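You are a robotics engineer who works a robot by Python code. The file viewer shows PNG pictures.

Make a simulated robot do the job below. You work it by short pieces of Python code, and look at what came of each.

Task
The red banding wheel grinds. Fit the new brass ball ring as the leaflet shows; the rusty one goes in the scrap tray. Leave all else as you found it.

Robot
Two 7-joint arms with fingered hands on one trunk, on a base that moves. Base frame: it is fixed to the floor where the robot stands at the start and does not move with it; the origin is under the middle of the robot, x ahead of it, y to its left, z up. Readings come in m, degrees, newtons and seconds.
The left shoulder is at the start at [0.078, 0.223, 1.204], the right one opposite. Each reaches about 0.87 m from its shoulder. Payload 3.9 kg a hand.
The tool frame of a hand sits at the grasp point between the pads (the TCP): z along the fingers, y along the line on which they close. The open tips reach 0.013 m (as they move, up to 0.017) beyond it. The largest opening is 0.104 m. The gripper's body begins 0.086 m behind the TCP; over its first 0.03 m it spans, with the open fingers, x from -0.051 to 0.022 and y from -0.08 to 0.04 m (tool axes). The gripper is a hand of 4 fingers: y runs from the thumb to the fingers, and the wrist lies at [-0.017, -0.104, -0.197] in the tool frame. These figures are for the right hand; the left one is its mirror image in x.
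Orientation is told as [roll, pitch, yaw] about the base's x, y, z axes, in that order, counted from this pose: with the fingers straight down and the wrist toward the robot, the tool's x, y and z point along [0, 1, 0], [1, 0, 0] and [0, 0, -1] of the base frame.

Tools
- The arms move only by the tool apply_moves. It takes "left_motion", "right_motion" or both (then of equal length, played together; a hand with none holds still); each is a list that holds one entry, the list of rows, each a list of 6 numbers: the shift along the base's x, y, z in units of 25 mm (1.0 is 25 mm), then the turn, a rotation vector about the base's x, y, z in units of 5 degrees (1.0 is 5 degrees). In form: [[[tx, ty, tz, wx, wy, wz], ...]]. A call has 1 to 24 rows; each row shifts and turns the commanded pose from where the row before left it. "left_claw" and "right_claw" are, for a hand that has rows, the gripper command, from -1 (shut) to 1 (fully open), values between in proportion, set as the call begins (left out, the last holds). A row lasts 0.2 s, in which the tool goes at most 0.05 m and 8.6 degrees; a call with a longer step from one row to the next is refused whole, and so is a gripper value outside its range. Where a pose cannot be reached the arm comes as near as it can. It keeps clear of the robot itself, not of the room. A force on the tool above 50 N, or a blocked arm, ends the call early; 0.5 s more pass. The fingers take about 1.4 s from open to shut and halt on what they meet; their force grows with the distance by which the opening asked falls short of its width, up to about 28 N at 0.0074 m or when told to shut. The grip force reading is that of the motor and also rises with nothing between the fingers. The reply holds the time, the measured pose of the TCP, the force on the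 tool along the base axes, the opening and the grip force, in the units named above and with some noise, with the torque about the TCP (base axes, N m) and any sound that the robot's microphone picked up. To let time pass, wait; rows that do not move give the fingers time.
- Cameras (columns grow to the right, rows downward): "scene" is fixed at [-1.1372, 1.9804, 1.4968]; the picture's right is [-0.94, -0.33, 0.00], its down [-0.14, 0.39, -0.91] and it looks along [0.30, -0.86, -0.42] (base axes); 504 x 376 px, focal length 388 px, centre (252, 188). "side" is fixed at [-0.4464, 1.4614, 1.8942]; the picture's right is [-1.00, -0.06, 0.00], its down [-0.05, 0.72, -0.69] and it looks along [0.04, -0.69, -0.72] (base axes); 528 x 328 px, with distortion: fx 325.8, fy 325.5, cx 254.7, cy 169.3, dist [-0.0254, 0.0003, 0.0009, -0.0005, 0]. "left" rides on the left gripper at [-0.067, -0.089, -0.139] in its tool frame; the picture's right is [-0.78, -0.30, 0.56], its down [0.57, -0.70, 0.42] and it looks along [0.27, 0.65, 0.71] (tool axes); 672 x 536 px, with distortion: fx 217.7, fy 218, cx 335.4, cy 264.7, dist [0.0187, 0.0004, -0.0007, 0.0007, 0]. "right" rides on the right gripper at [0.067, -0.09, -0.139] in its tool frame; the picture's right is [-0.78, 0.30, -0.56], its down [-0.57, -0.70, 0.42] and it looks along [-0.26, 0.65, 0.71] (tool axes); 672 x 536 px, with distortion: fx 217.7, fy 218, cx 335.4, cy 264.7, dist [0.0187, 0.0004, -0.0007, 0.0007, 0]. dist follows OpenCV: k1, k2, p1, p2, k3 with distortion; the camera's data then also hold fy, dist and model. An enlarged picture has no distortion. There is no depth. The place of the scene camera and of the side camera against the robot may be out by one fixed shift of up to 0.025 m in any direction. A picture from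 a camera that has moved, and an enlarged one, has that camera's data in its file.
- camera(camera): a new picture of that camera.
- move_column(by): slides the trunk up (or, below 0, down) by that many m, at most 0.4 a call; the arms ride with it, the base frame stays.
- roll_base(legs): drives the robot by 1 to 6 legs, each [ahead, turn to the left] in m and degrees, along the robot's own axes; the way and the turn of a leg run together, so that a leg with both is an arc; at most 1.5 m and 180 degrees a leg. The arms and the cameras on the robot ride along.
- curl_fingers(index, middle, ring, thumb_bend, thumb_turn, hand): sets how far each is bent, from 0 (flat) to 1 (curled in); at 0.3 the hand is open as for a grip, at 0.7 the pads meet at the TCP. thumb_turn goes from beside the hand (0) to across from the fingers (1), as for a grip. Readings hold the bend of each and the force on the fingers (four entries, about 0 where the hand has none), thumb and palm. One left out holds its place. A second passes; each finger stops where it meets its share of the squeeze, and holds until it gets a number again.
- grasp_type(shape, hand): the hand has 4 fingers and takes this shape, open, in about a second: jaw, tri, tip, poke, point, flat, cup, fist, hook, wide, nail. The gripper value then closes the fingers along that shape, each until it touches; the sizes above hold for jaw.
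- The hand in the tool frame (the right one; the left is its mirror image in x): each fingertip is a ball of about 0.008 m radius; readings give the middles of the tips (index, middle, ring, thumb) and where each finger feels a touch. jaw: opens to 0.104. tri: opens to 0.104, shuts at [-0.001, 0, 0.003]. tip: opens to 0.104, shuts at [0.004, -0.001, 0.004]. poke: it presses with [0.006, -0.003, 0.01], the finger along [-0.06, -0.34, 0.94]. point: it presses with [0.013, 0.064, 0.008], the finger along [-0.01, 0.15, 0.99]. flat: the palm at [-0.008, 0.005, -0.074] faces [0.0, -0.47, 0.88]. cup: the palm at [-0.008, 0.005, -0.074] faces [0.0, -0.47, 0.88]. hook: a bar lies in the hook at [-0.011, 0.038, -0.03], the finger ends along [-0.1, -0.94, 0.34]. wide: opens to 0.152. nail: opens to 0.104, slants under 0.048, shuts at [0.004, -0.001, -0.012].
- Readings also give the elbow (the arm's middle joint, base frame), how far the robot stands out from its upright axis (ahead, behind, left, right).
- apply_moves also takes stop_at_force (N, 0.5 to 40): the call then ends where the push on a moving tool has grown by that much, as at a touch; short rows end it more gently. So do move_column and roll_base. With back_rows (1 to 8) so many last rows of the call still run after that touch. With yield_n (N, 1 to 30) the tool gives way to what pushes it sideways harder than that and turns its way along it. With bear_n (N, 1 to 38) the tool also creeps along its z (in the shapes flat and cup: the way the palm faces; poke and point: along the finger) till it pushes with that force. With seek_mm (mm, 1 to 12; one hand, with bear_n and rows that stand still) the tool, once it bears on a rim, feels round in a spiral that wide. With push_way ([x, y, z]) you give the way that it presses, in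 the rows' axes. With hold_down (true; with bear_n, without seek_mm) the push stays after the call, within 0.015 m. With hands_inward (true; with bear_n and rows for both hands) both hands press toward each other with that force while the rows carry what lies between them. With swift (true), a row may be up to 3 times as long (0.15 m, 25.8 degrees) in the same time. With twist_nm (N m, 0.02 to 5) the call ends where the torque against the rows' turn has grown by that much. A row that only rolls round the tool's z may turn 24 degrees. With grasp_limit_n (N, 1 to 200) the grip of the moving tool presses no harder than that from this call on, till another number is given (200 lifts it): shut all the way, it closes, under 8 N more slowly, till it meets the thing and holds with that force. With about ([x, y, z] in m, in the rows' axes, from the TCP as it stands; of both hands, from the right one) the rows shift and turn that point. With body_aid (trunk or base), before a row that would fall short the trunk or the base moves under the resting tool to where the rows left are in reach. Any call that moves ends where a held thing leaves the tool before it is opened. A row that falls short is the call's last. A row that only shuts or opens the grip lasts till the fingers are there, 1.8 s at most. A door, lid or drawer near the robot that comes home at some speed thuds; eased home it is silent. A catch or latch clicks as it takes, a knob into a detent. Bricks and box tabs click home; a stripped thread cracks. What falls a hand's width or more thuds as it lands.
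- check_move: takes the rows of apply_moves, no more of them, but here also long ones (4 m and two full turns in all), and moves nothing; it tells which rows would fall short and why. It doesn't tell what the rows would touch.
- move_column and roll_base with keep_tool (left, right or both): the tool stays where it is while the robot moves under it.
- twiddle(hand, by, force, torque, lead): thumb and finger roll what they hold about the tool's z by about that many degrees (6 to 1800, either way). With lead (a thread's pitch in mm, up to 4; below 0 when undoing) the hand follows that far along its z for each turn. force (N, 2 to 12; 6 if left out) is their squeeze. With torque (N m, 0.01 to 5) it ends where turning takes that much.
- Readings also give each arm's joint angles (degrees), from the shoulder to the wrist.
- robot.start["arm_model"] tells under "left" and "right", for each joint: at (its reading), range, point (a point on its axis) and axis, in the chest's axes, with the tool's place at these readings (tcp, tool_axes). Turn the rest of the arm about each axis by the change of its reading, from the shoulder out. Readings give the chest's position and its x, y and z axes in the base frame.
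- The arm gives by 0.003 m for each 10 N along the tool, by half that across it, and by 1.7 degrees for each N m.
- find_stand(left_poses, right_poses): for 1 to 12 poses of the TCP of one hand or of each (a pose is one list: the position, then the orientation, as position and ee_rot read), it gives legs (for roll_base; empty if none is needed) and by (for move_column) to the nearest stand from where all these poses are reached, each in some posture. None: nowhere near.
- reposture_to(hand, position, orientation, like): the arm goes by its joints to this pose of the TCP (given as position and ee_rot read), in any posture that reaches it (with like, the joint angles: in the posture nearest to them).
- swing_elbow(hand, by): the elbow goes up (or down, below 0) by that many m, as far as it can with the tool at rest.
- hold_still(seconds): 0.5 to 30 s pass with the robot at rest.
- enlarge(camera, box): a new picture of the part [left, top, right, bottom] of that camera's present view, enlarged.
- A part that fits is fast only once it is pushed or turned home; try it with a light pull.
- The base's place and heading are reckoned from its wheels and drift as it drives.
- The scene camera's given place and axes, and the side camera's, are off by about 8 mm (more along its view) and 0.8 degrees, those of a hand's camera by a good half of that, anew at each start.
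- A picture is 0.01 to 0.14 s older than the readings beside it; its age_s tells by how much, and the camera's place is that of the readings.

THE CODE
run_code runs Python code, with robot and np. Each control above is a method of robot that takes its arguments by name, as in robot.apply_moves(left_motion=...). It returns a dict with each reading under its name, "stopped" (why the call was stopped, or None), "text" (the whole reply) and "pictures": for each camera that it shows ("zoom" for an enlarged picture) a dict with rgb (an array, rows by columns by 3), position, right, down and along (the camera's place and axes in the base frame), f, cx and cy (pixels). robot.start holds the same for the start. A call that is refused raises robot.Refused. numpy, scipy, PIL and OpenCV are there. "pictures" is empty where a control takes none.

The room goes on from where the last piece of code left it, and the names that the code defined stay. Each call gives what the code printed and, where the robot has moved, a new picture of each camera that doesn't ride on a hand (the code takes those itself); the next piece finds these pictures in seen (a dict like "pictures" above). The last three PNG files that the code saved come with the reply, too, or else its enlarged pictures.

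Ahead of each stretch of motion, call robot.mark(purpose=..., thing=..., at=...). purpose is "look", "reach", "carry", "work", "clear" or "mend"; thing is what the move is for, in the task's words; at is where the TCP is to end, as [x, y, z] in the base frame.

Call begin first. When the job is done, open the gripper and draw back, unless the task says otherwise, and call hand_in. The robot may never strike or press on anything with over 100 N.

Request:
begin()

```text
The code runs in /workdir/runs/start0.
time: 0.0
left_position: [0.4845, 0.0976, 1.0208]
left_ee_rot: [0.0, 0.1, 0.0]
left_force: [-0.4, -0.7, 0.5]
left_ft_torque: [0.01, 0.0, -0.02]
left_grip_width: 0.1039
left_finger_force: 0.1
left_shape: jaw
left_bend: [0.3, 0.3, 0.3, 0.3, 0.98]
left_finger forces: [0.0, 0.0, 0.0, 0.0, 0.1, 0.0]
left_fingertips: [[-0.0125, 0.0589, 0.0025], [0.0109, 0.0607, 0.0034], [0.0351, 0.06, -0.001], [0.0004, -0.0602, 0.0016]]
left_joint angles: [21.4, 6.6, -27.3, 130.8, -4.8, -114.6, 31.7]
left_elbow: [0.2037, 0.2322, 0.9429]
right_position: [0.4858, -0.3079, 1.0136]
right_ee_rot: [0.0, 0.0, 0.0]
right_force: [0.6, -0.3, 0.6]
right_ft_torque: [-0.01, 0.01, 0.01]
right_grip_width: 0.1035
right_finger_force: 0.1
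right_shape: jaw
right_bend: [0.3, 0.3, 0.3, 0.3, 0.98]
right_finger forces: [0.0, 0.0, 0.0, 0.0, 0.0, 0.0]
right_fingertips: [[0.0117, 0.0584, 0.0029], [-0.0105, 0.0593, 0.0047], [-0.0349, 0.0587, -0.0004], [-0.0008, -0.0601, 0.0006]]
right_joint angles: [8.6, 26.2, 6.1, 135.9, 25.5, -105.4, 16.8]
right_elbow: [0.1437, -0.3529, 0.9517]
trunk travel left (down, up): [-0.655, 0.285]
robot x, y, heading: [0.0002, 0.0006, -0.1]
stands out: [0.562, 0.235, 0.307, 0.421]
chest position: [-0.0001, -0.0001, 1.2016]
chest axes: [[1.0, 0.0, -0.0001], [0.0, 1.0, 0.0001], [0.0001, -0.0001, 1.0]]
at 0 s; pictures: scene, side
```

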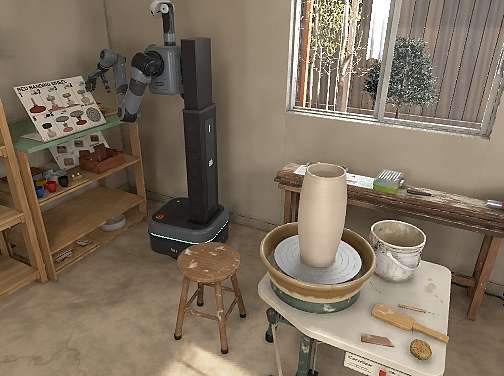

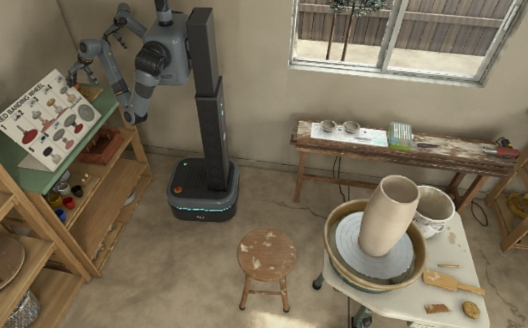

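```python
from PIL import Image
def save(p,name,s=1):
    im=Image.fromarray(np.asarray(p['rgb']).astype(np.uint8))
    if s!=1: im=im.resize((int(im.width*s),int(im.height*s)),Image.LANCZOS)
    im.save(name)
r=robot.enlarge(camera='scene',box=[5,65,125,155]); save(r['pictures']['zoom'],'a.png')
L=robot.camera(camera='left')['pictures']['left']; save(L,'l.png',1.5)
R=robot.camera(camera='right')['pictures']['right']; save(R,'r.png',1.5)
print({k:v for k,v in L.items() if k!='rgb'})
print({k:v for k,v in R.items() if k!='rgb'})
print(robot.start.keys())
```

```text
{'position': array([0.3941, 0.0308, 1.1616]), 'right': array([-0.296 , -0.7755, -0.5577]), 'down': array([-0.7012,  0.5729, -0.4244]), 'along': array([ 0.6486,  0.2654, -0.7133]), 'f': 217.7, 'cx': 335.4, 'cy': 264.7, 'fy': 218.0, 'dist': array([ 0.0187,  0.0004, -0.0007,  0.0007,  0.    ]), 'model': 'radial', 'age_s': 0.023}
{'position': array([ 0.3937, -0.2422,  1.1526]), 'right': array([ 0.2962, -0.7767,  0.5559]), 'down': array([-0.7012, -0.572 , -0.4254]), 'along': array([ 0.6484, -0.2639, -0.7141]), 'f': 217.7, 'cx': 335.4, 'cy': 264.7, 'fy': 218.0, 'dist': array([ 0.0187,  0.0004, -0.0007,  0.0007,  0.    ]), 'model': 'radial', 'age_s': 0.042}
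dict_keys(['stopped', 'text', 'time', 'left_position', 'left_ee_rot', 'left_force', 'left_ft_torque', 'left_grip_width', 'left_finger_force', 'left_shape', 'left_bend', 'left_finger forces', 'left_fingertips', 'left_joint angles', 'left_elbow', 'right_position', 'right_ee_rot', 'right_force', 'right_ft_torque', 'right_grip_width', 'right_finger_force', 'right_shape', 'right_bend', 'right_finger forces', 'right_fingertips', 'right_joint angles', 'right_elbow', 'trunk travel left (down, up)', 'robot x, y, heading', 'stands out', 'chest position', 'chest axes', 'pictures', 'arm_model'])
at 0 s; pictures: a.png, l.png, r.png
```

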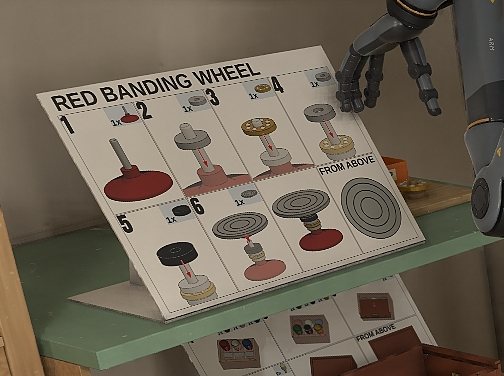

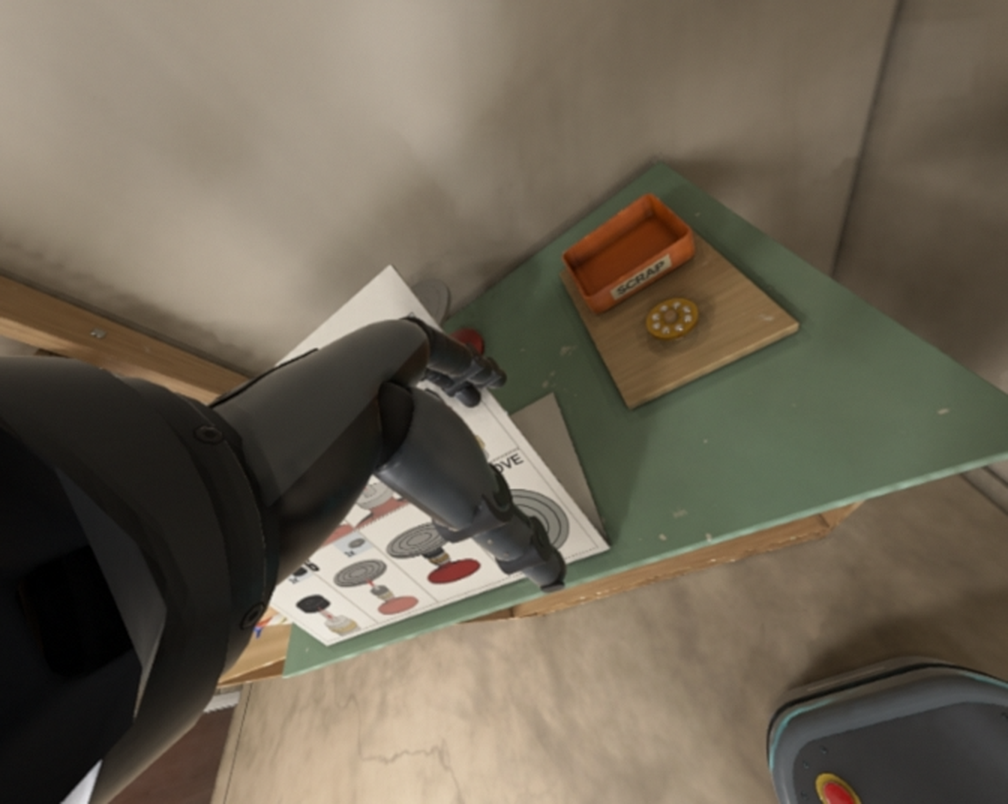

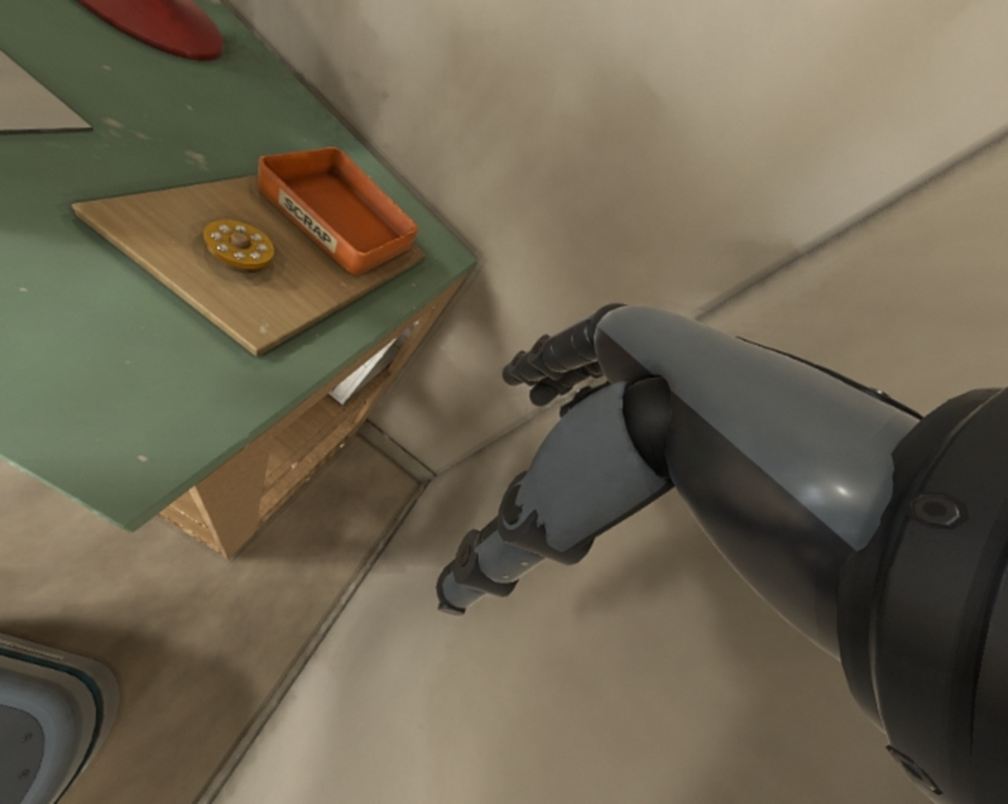

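```python
r=robot.enlarge(camera='scene',box=[12,82,70,126]); save(r['pictures']['zoom'],'a.png',2)
r=robot.enlarge(camera='scene',box=[52,74,110,118]); save(r['pictures']['zoom'],'b.png',2)
r=robot.enlarge(camera='scene',box=[32,102,100,146]); save(r['pictures']['zoom'],'c.png',2)
```

```text
at 0 s; pictures: a.png, b.png, c.png
```

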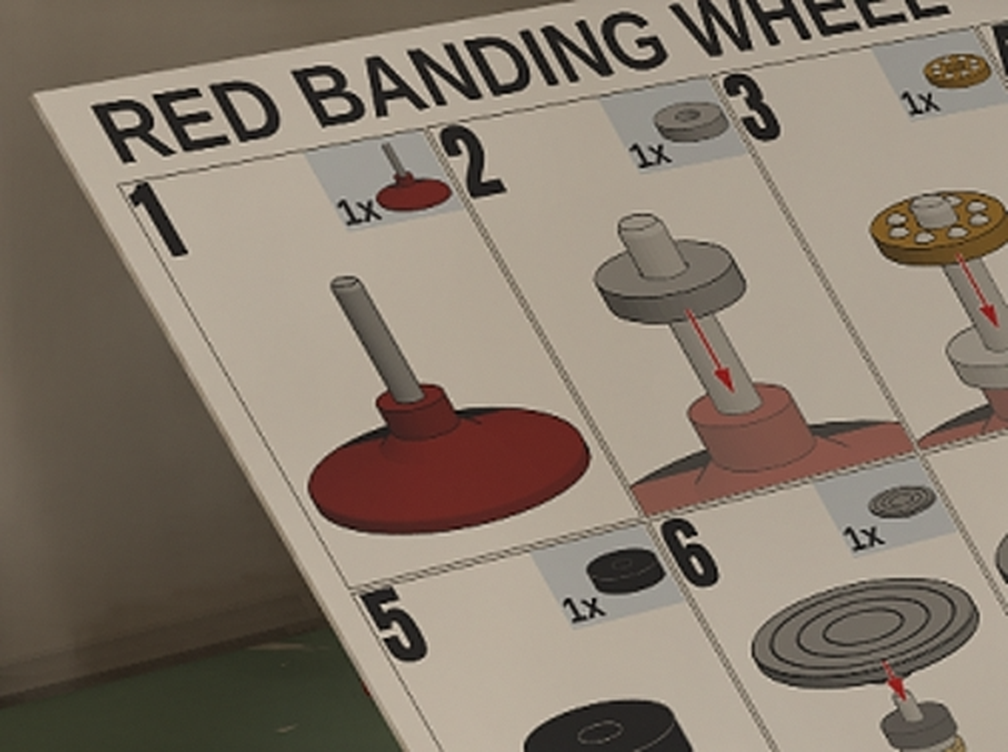

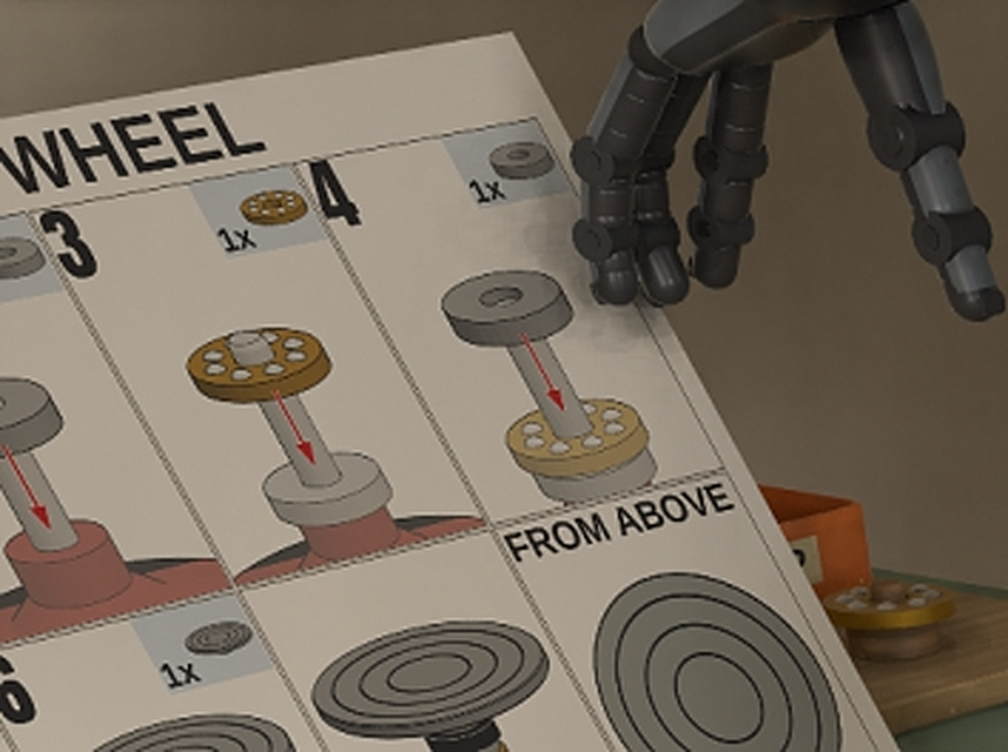

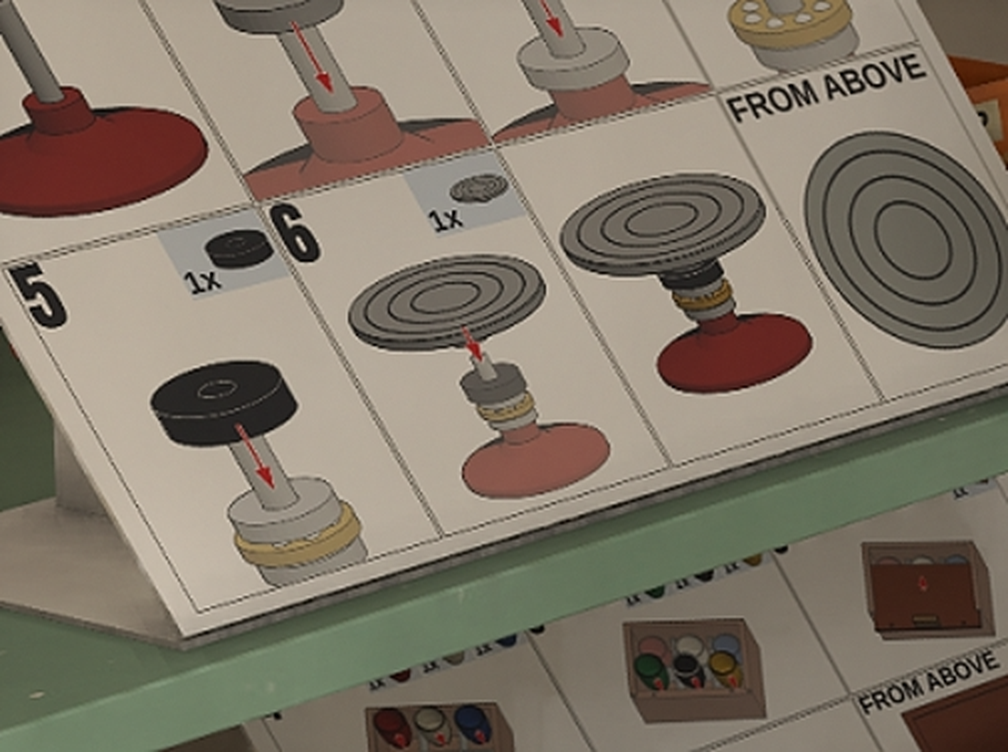

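```python
r=robot.enlarge(camera='side',box=[0,55,130,185]); save(r['pictures']['zoom'],'a.png',2)
r=robot.enlarge(camera='left',box=[250,150,360,260]); save(r['pictures']['zoom'],'b.png',1.5)
r=robot.enlarge(camera='right',box=[110,110,210,200]); save(r['pictures']['zoom'],'c.png',1.5)
```

```text
at 0 s; pictures: a.png, b.png, c.png
```

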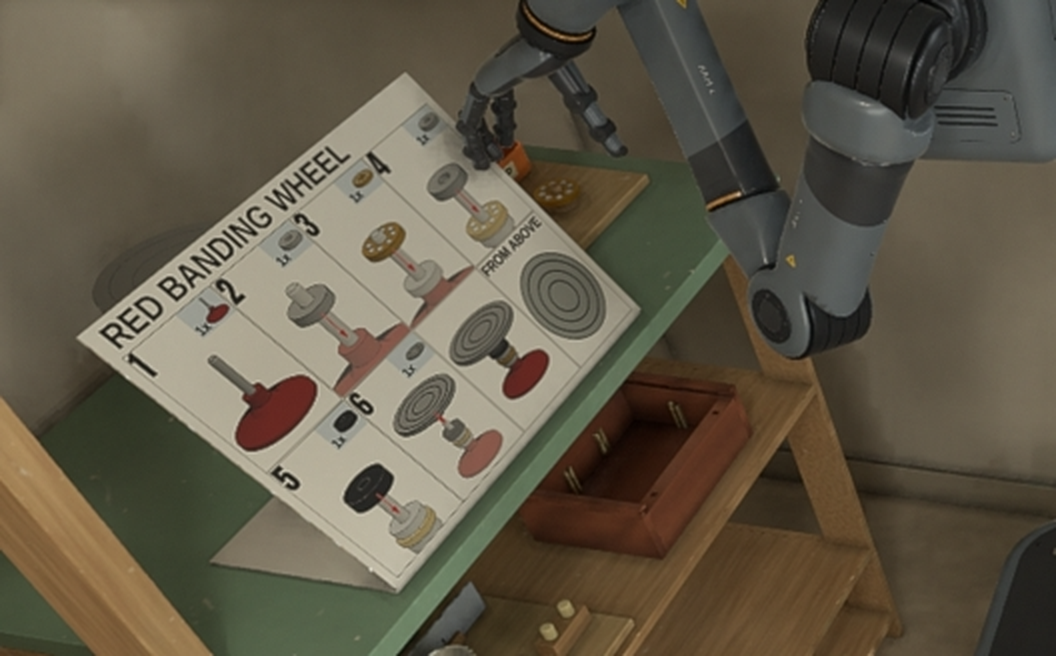

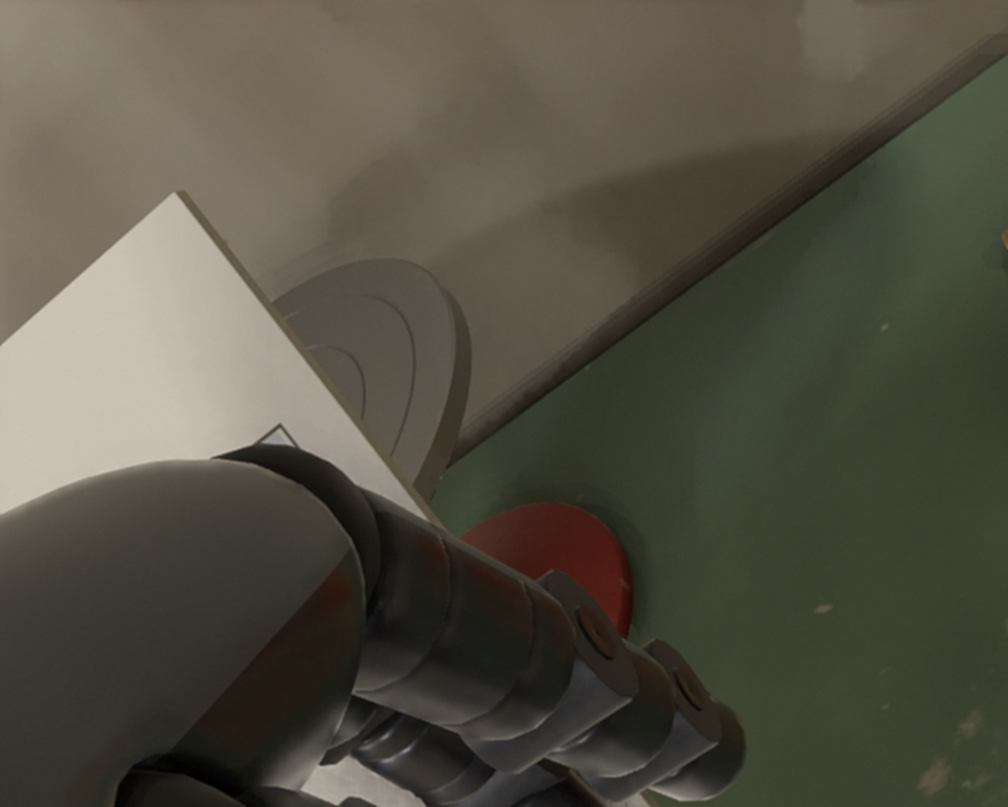

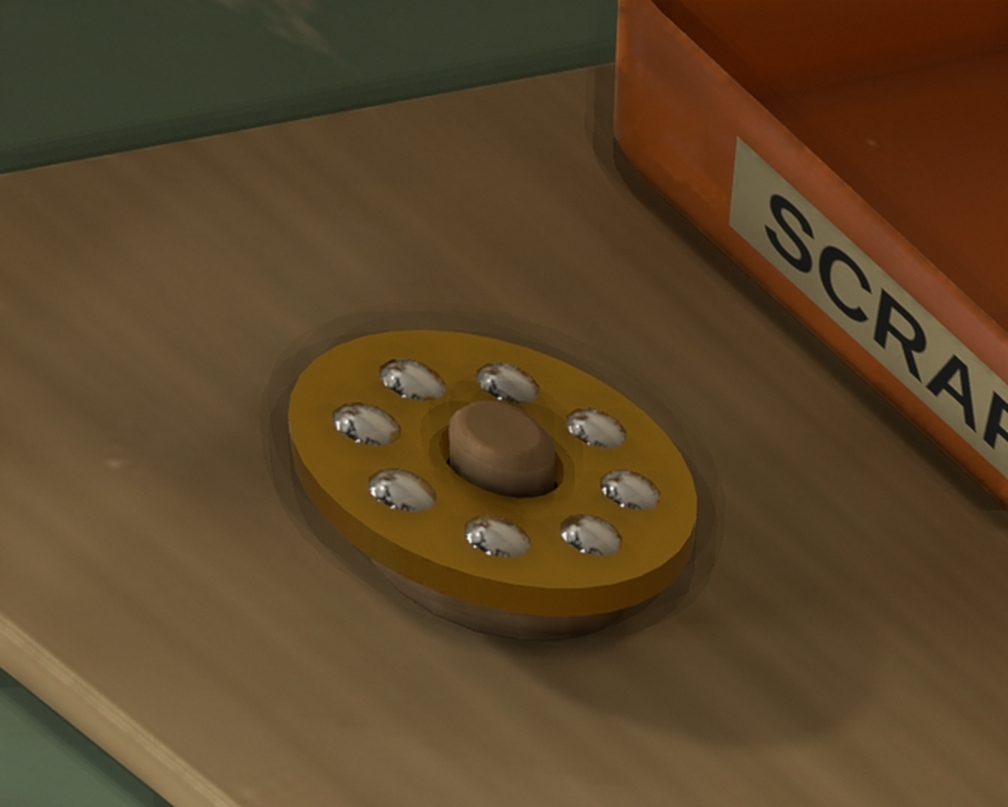

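```python
import cv2
from scipy.spatial.transform import Rotation as Rot
from scipy.optimize import least_squares
np.set_printoptions(precision=4,suppress=True)
def K(p): return np.array([[p['f'],0,p['cx']],[0,p.get('fy',p['f']),p['cy']],[0,0,1.]])
def D(p): return np.array(p.get('dist',np.zeros(5)),float) if p.get('dist') is not None else np.zeros(5)
def Rm(p):
    M=np.array([p['right'],p['down'],p['along']],float).T
    u,_,vt=np.linalg.svd(M); return u@vt
def ray(p,u,v):
    q=cv2.undistortPoints(np.array([[[u,v]]],float),K(p),D(p))[0,0]
    d=Rm(p)@np.array([q[0],q[1],1.]); return np.array(p['position'],float),d/np.linalg.norm(d)
def proj(p,X):
    X=np.atleast_2d(np.array(X,float)); c=(X-p['position'])@Rm(p)
    return cv2.projectPoints(c,np.zeros(3),np.zeros(3),K(p),D(p))[0][:,0]
def onz(p,u,v,z):
    o,d=ray(p,u,v); return o+d*(z-o[2])/d[2]
def tri(*obs):
    A=np.zeros((3,3));b=np.zeros(3);rs=[]
    for p,u,v in obs:
        o,d=ray(p,u,v);M=np.eye(3)-np.outer(d,d);A+=M;b+=M@o;rs.append((o,M))
    X=np.linalg.solve(A,b); return X,np.array([np.linalg.norm(M@(X-o)) for o,M in rs])
S=robot.start['pictures']['scene'];SD=robot.start['pictures']['side']
L0,R0=L,R
pts={'ring peg':((671,314),(240,238)),'board FL':((631,405),(73,206)),'board FR':((798,325),(258,352)),'table BR':((658,160),(478,262)),
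'tray FLtop':((586,298),(260,160)),'tray FRtop':((692,232),(357,258)),'tray BRtop':((651,194),(416,228)),'tray BLtop':((563,254),(338,148)),'foot BR':((553,393),(92,127)),'spot':((943,411),(142,458))}
for k,(a,b) in pts.items():
    print(k,*tri((L0,a[0]/1.5,a[1]/1.5),(R0,b[0]/1.5,b[1]/1.5)))
print(robot.start['arm_model'])
z1=robot.enlarge(camera='right',box=[0,0,200,130])['pictures']['zoom']; save(z1,'a.png',1.5)
print({k:v for k,v in z1.items() if k!='rgb'},z1['rgb'].shape)
```

```text
ring peg [ 0.6132 -0.0583  0.8728] [0.0004 0.0004]
board FL [0.563  0.0232 0.8528] [0.0003 0.0003]
board FR [ 0.5486 -0.1271  0.8385] [0.001 0.001]
table BR [ 0.9062 -0.2247  0.8241] [0.002 0.002]
tray FLtop [ 0.6979 -0.0091  0.8828] [0.0016 0.0016]
tray FRtop [ 0.6796 -0.1288  0.8783] [0.0005 0.0005]
tray BRtop [ 0.7782 -0.1439  0.8816] [0.0042 0.0042]
tray BLtop [ 0.7953 -0.025   0.8851] [0.0037 0.0037]
foot BR [0.6386 0.0865 0.8465] [0.0011 0.0011]
spot [ 0.4435 -0.1326  0.8302] [0.0038 0.0038]
{'left': {'at': [21.44, 6.57, -27.32, 130.81, -4.76, -114.57, 31.72], 'range': [[-66.0, 170.0], [-23.0, 147.0], [-147.0, 147.0], [2.0, 144.0], [-164.0, 164.0], [-115.0, 115.0], [-172.0, 172.0]], 'point': [[0.0698, 0.1536, 0.0001], [0.0773, 0.2227, 0.0014], [0.1085, 0.2309, -0.0791], [0.205, 0.2336, -0.2595], [0.2687, 0.1728, -0.1885], [0.3797, 0.1144, 0.0158], [0.4128, 0.1144, -0.0281]], 'axis': [[0.0, -0.9554, -0.2955], [0.9308, -0.108, 0.3493], [-0.3594, -0.0942, 0.9284], [-0.4871, -0.8297, -0.2727], [-0.3676, 0.478, -0.7977], [-0.4197, -0.8507, -0.3164], [-0.6018, -0.0001, 0.7986]], 'slides': [False, False, False, False, False, False, False], 'tcp': [0.4842, 0.0976, -0.1807], 'tool_axes': [[-0.0002, 1.0, 0.0], [1.0, 0.0002, 0.0], [0.0, 0.0, -1.0]]}, 'right': {'at': [8.56, 26.22, 6.09, 135.87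, 25.47, -105.39, 16.82], 'range': [[-66.0, 170.0], [-23.0, 147.0], [-147.0, 147.0], [2.0, 144.0], [-164.0, 164.0], [-115.0, 115.0], [-172.0, 172.0]], 'point': [[0.0698, -0.1535, 0.0001], [0.0729, -0.2229, 0.0003], [0.0857, -0.261, -0.0766], [0.1447, -0.3513, -0.2504], [0.2317, -0.331, -0.1811], [0.3797, -0.3253, 0.0075], [0.4128, -0.3253, -0.0364]], 'axis': [[0.0, -0.9553, 0.2956], [-0.9888, -0.044, -0.1424], [0.1472, -0.4387, -0.8865], [-0.1282, -0.8972, 0.4227], [0.5773, 0.2791, 0.7674], [0.2311, -0.9572, 0.1743], [0.6019, 0.0, -0.7985]], 'slides': [False, False, False, False, False, False, False], 'tcp': [0.4841, -0.3085, -0.1891], 'tool_axes': [[0.0, 1.0, -0.0001], [1.0, 0.0, 0.0001], [0.0001, -0.0001, -1.0]]}}
{'position': array([ 0.3937, -0.2422,  1.1526]), 'right': array([ 0.2962, -0.7767,  0.5559]), 'down': array([-0.7012, -0.572 , -0.4254]), 'along': array([ 0.6484, -0.2639, -0.7141]), 'f': 773.0, 'cx': 1137.7, 'cy': 946.6, 'age_s': 0.042} (538, 672, 3)
at 0 s; pictures: a.png
```

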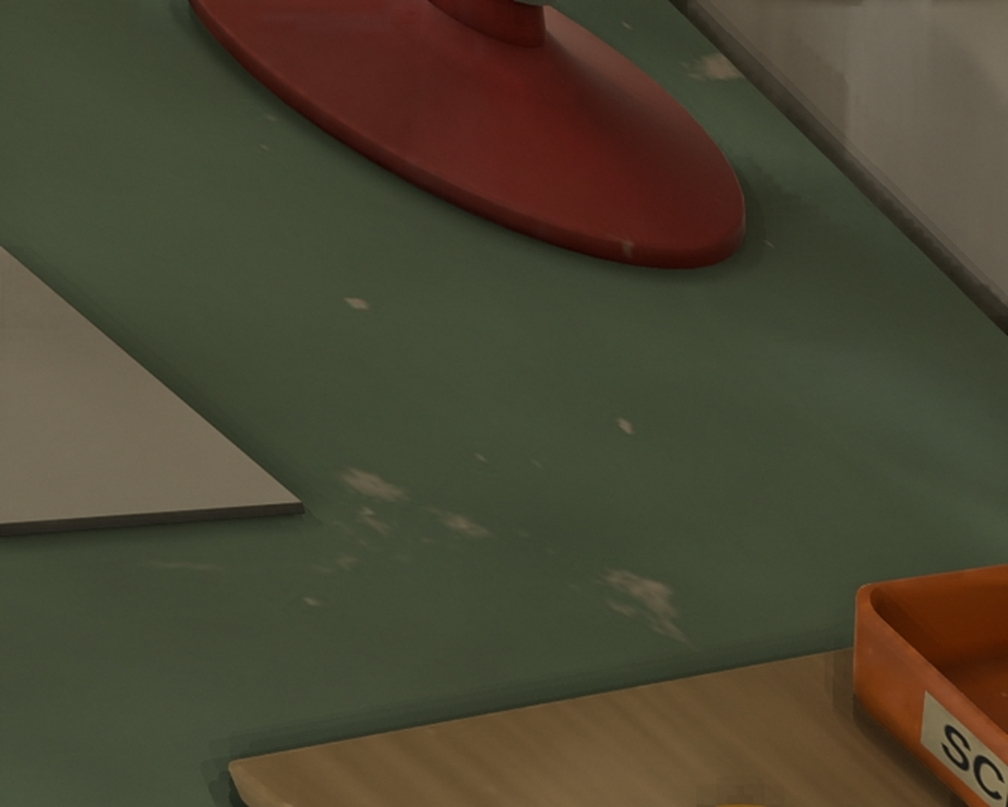

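```python
def zoom(cam,box): return robot.enlarge(camera=cam,box=[int(round(b)) for b in box])['pictures']['zoom']
for u,v in [(189,0),(300,112),(480,215),(660,267),(744,225)]:
    print(onz(z1,u/1.5,v/1.5,0.835))
zl=zoom('left',[350,100,560,280]); save(zl,'a.png',1.5)
zr=zoom('right',[30,60,330,250]); save(zr,'b.png',1.5)
zl2=zoom('left',[300,230,672,430]); save(zl2,'c.png',1.5)
for z in (zl,zr,zl2): print(z['f'],z['cx'],z['cy'],z['rgb'].shape)
```

```text
[0.7799 0.259  0.835 ]
[0.7713 0.2204 0.835 ]
[0.7865 0.1832 0.835 ]
[0.8257 0.1607 0.835 ]
[0.8785 0.1759 0.835 ]
658.2 -18.2 491.2 (538, 672, 3)
504.1 684.4 517.3 (538, 672, 3)
409.8 66.5 147.3 (538, 672, 3)
at 0 s; pictures: a.png, b.png, c.png
```

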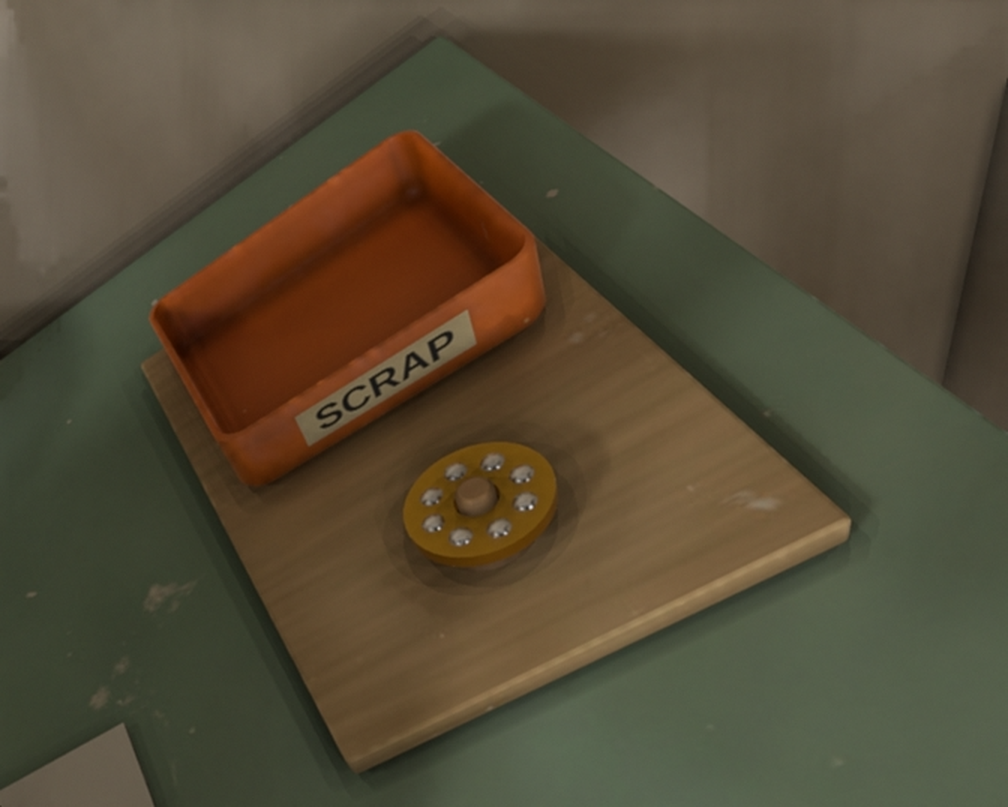

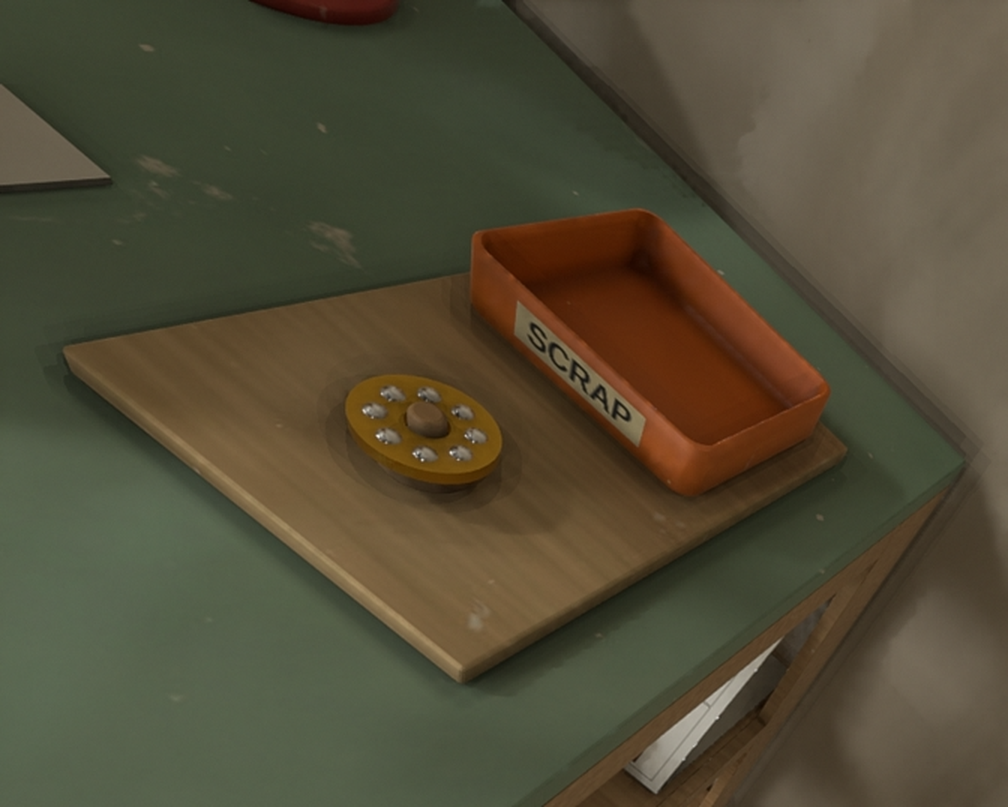

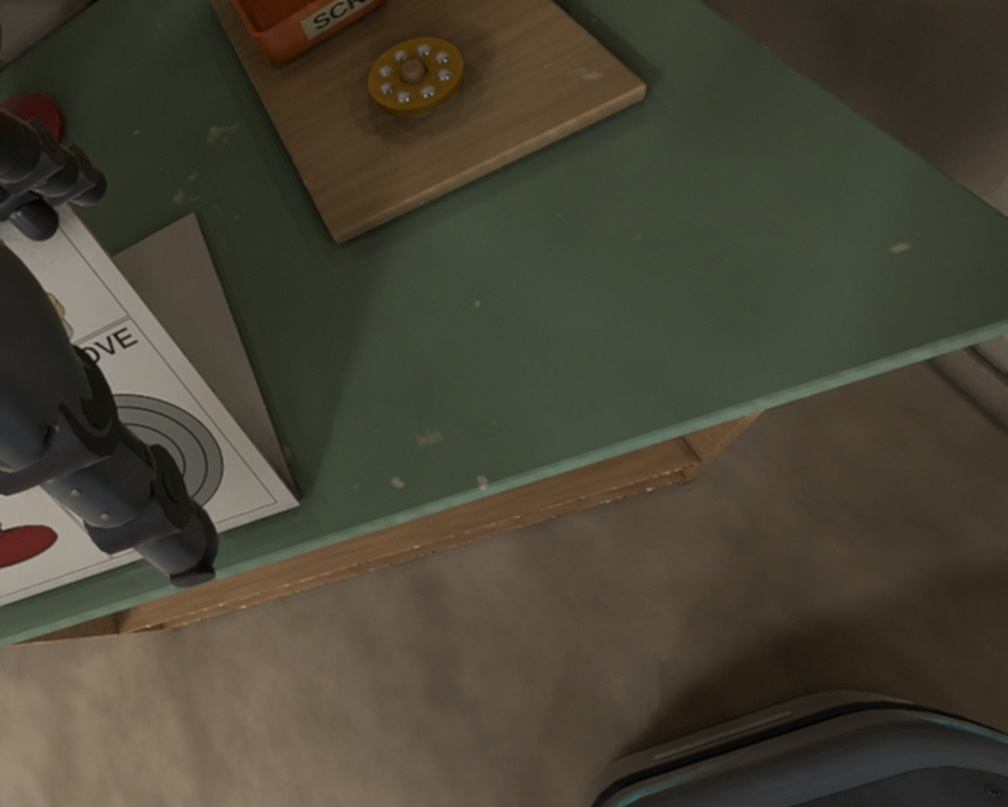

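```python
def px(u,v,s=1.5): return ((u+.5)/s-.5,(v+.5)/s-.5)
M={'t_spot1':((31,594),(321,128)),'t_corner':((437,37),(964,460)),'t_spot2':((552,193),(819,517)),'t_spot3':((767,413),(599,635)),'t_spot4':((837,762),(175,698)),'t_spot5':((192,730),(117,242)),'t_spot6':((98,421),(575,192)),'t_spot7':((155,303),(721,272)),
'foot':((124,724),(110,177)),'b_FL':((354,757),(66,348)),'b_FR':((848,519),(462,667)),'b_spot':((441,634),(279,425)),'b_spot2':((718,487),(490,581)),'peg':((474,491),(425,414)),
'lab1':((295,417),(518,301)),'lab2':((468,310),(645,417)),'lab3':((477,344),(637,447)),'lab4':((308,447),(514,333))}
for k,(a,b) in M.items(): print(k,*tri((zl,*px(*a)),(zr,*px(*b))))
zs=zoom('scene',[5,65,125,155]); zd=zoom('side',[0,55,130,185]); zl3=zoom('left',[250,150,360,260])
print('leaf TR',tri((zs,321,46),(zd,*px(405,72,2)),(zl3,*px(177,191))))
print('leaf TL',tri((zs,36,95),(zd,*px(77,336,2))))
print('leaf BR',tri((zs,426,239),(zd,*px(641,311,2)),(zl2,*px(298,504))))
print('leaf BL',tri((zs,165,319),(zd,*px(399,592,2)),(L0,*px(328,645))))
```

```text
t_spot1 [0.7367 0.0945 0.8441] [0.0018 0.0018]
t_corner [ 0.8955 -0.2201  0.8298] [0.0035 0.0035]
t_spot2 [ 0.7506 -0.1774  0.8309] [0.0022 0.0022]
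t_spot3 [ 0.6017 -0.1462  0.8301] [0.0001 0.0001]
t_spot4 [ 0.4918 -0.0769  0.8336] [0.0027 0.0027]
t_spot5 [0.6186 0.0649 0.8433] [0.0001 0.0001]
t_spot6 [0.8056 0.0223 0.8518] [0.0074 0.0074]
t_spot7 [ 0.8652 -0.0367  0.8377] [0.004 0.004]
foot [0.6382 0.0861 0.847 ] [0.0009 0.0009]
b_FL [0.5642 0.0235 0.8536] [0.0008 0.0008]
b_FR [ 0.5482 -0.1262  0.8424] [0.0009 0.0009]
b_spot [ 0.5878 -0.0233  0.8497] [0.0005 0.0005]
b_spot2 [ 0.5791 -0.1107  0.8501] [0.0018 0.0018]
peg [ 0.6135 -0.0574  0.8721] [0.0005 0.0005]
lab1 [ 0.6906 -0.0349  0.8761] [0.0019 0.0019]
lab2 [ 0.6832 -0.1021  0.8736] [0.0023 0.0023]
lab3 [ 0.6832 -0.1022  0.8554] [0.0017 0.0017]
lab4 [ 0.6906 -0.0342  0.8586] [0.002 0.002]
leaf TR (array([0.5982, 0.0905, 1.1161]), array([0.0257, 0.0106, 0.0227]))
leaf TL (array([0.6003, 0.5575, 1.152 ]), array([0.0054, 0.0054]))
leaf BR (array([0.4546, 0.1106, 0.8664]), array([0.0149, 0.0163, 0.0045]))
leaf BL (array([0.5191, 0.5167, 0.8537]), array([0.0227, 0.0149, 0.0131]))
at 0 s; pictures: 015_zoom.png, 016_zoom.png, 017_zoom.png
```

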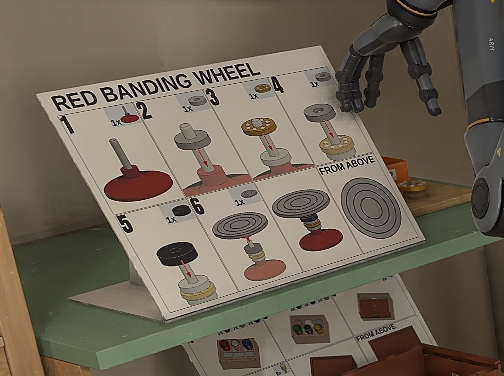

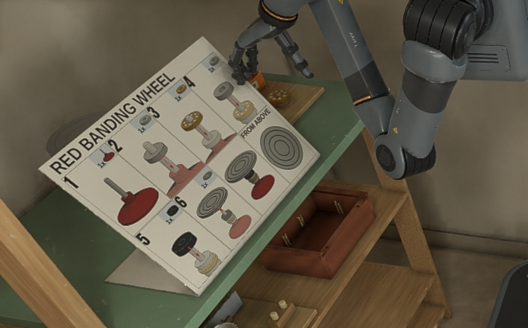

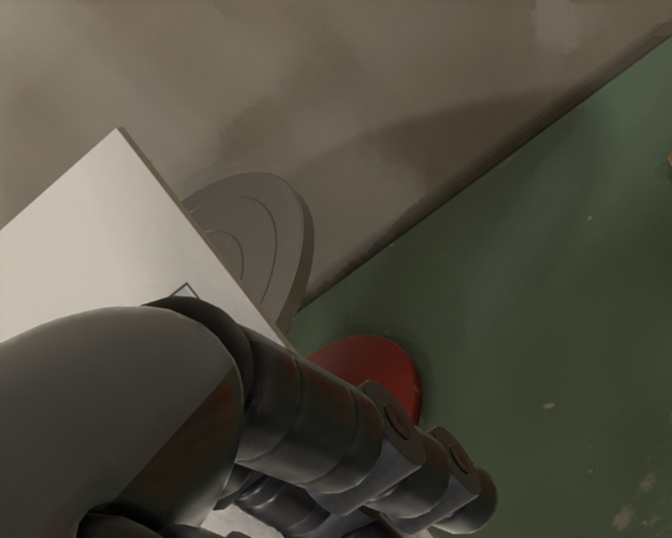

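```python
B0=np.array([[0,1,0],[1,0,0],[0,0,-1.]]).T
def toolR(rpy): return Rot.from_euler('xyz',rpy,degrees=True).as_matrix()@B0
st=robot.start
def draw(p,pts,name,s=1.5,rad=None,col=(0,255,0)):
    im=np.ascontiguousarray(np.array(Image.fromarray(p['rgb'].astype(np.uint8)).resize((int(p['rgb'].shape[1]*s),int(p['rgb'].shape[0]*s)),Image.LANCZOS)))
    for X in pts:
        u,v=proj(p,X)[0]; u=(u+.5)*s-.5; v=(v+.5)*s-.5
        if abs(u)>5000 or abs(v)>5000: continue
        cv2.circle(im,(int(round(u)),int(round(v))),1,col,-1)
    Image.fromarray(im).save(name)
def ballpts(c,o,r=0.008,n=40):
    d=(c-o)/np.linalg.norm(c-o); a=np.cross(d,[0,0,1.]);a/=np.linalg.norm(a);b=np.cross(d,a)
    return [c+r*(np.cos(t)*a+np.sin(t)*b) for t in np.linspace(0,2*np.pi,n,endpoint=False)]
for h,box,n in (('left',[270,220,420,410],'a.png'),('right',[260,220,420,420],'b.png')):
    z=zoom(h,box); T=toolR(st[h+'_ee_rot']); P=np.array(st[h+'_position'])
    pp=[]
    for t in st[h+'_fingertips']: pp+=ballpts(P+T@np.array(t),z['position'])
    draw(z,pp,n)
```

```text
at 0 s; pictures: a.png, b.png
```

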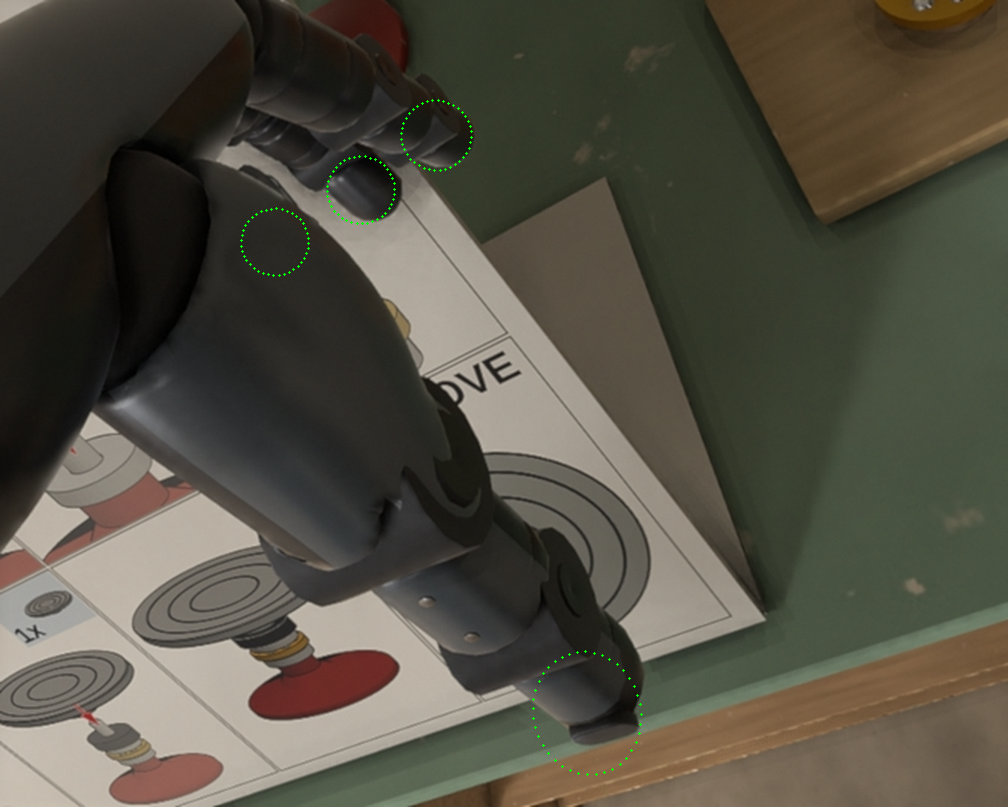

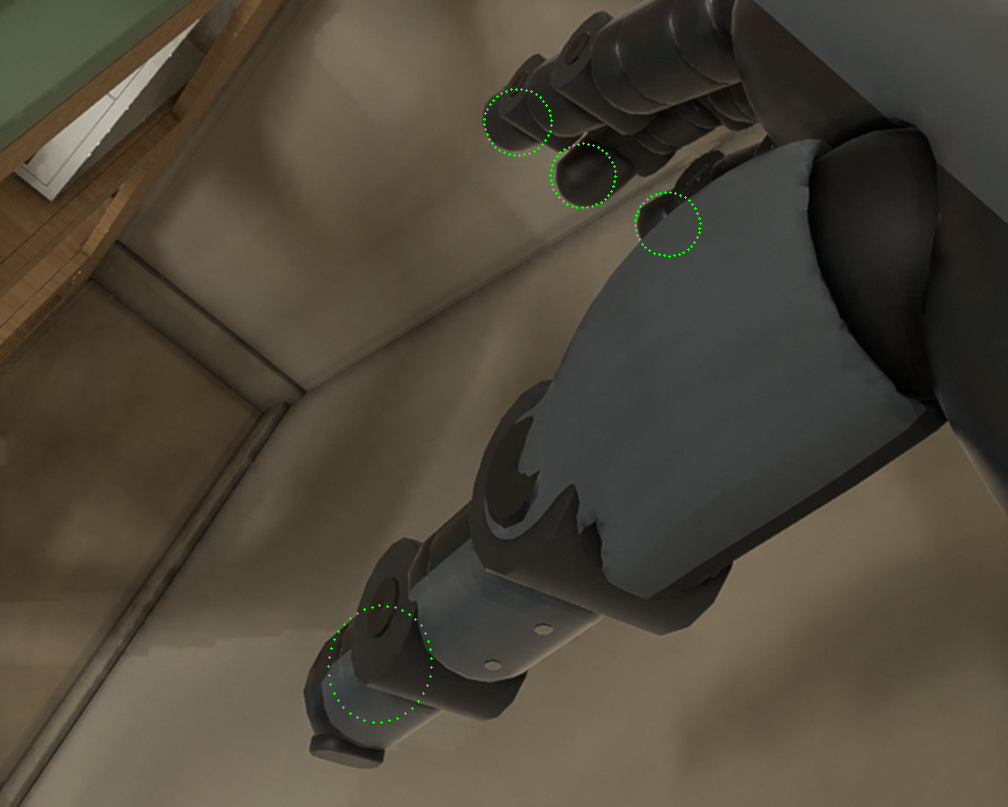

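```python
zhl=zoom('left',[270,220,420,410]); zhr=zoom('right',[260,220,420,420])
zd2=zoom('side',[0,60,88,115]); save(zd2,'a.png',2)
zd3=zoom('side',[0,60,270,300]); save(zd3,'b.png',2)
zs2=zoom('scene',[0,60,260,290]); save(zs2,'c.png',2)
```

```text
at 0 s; pictures: a.png, b.png, c.png
```

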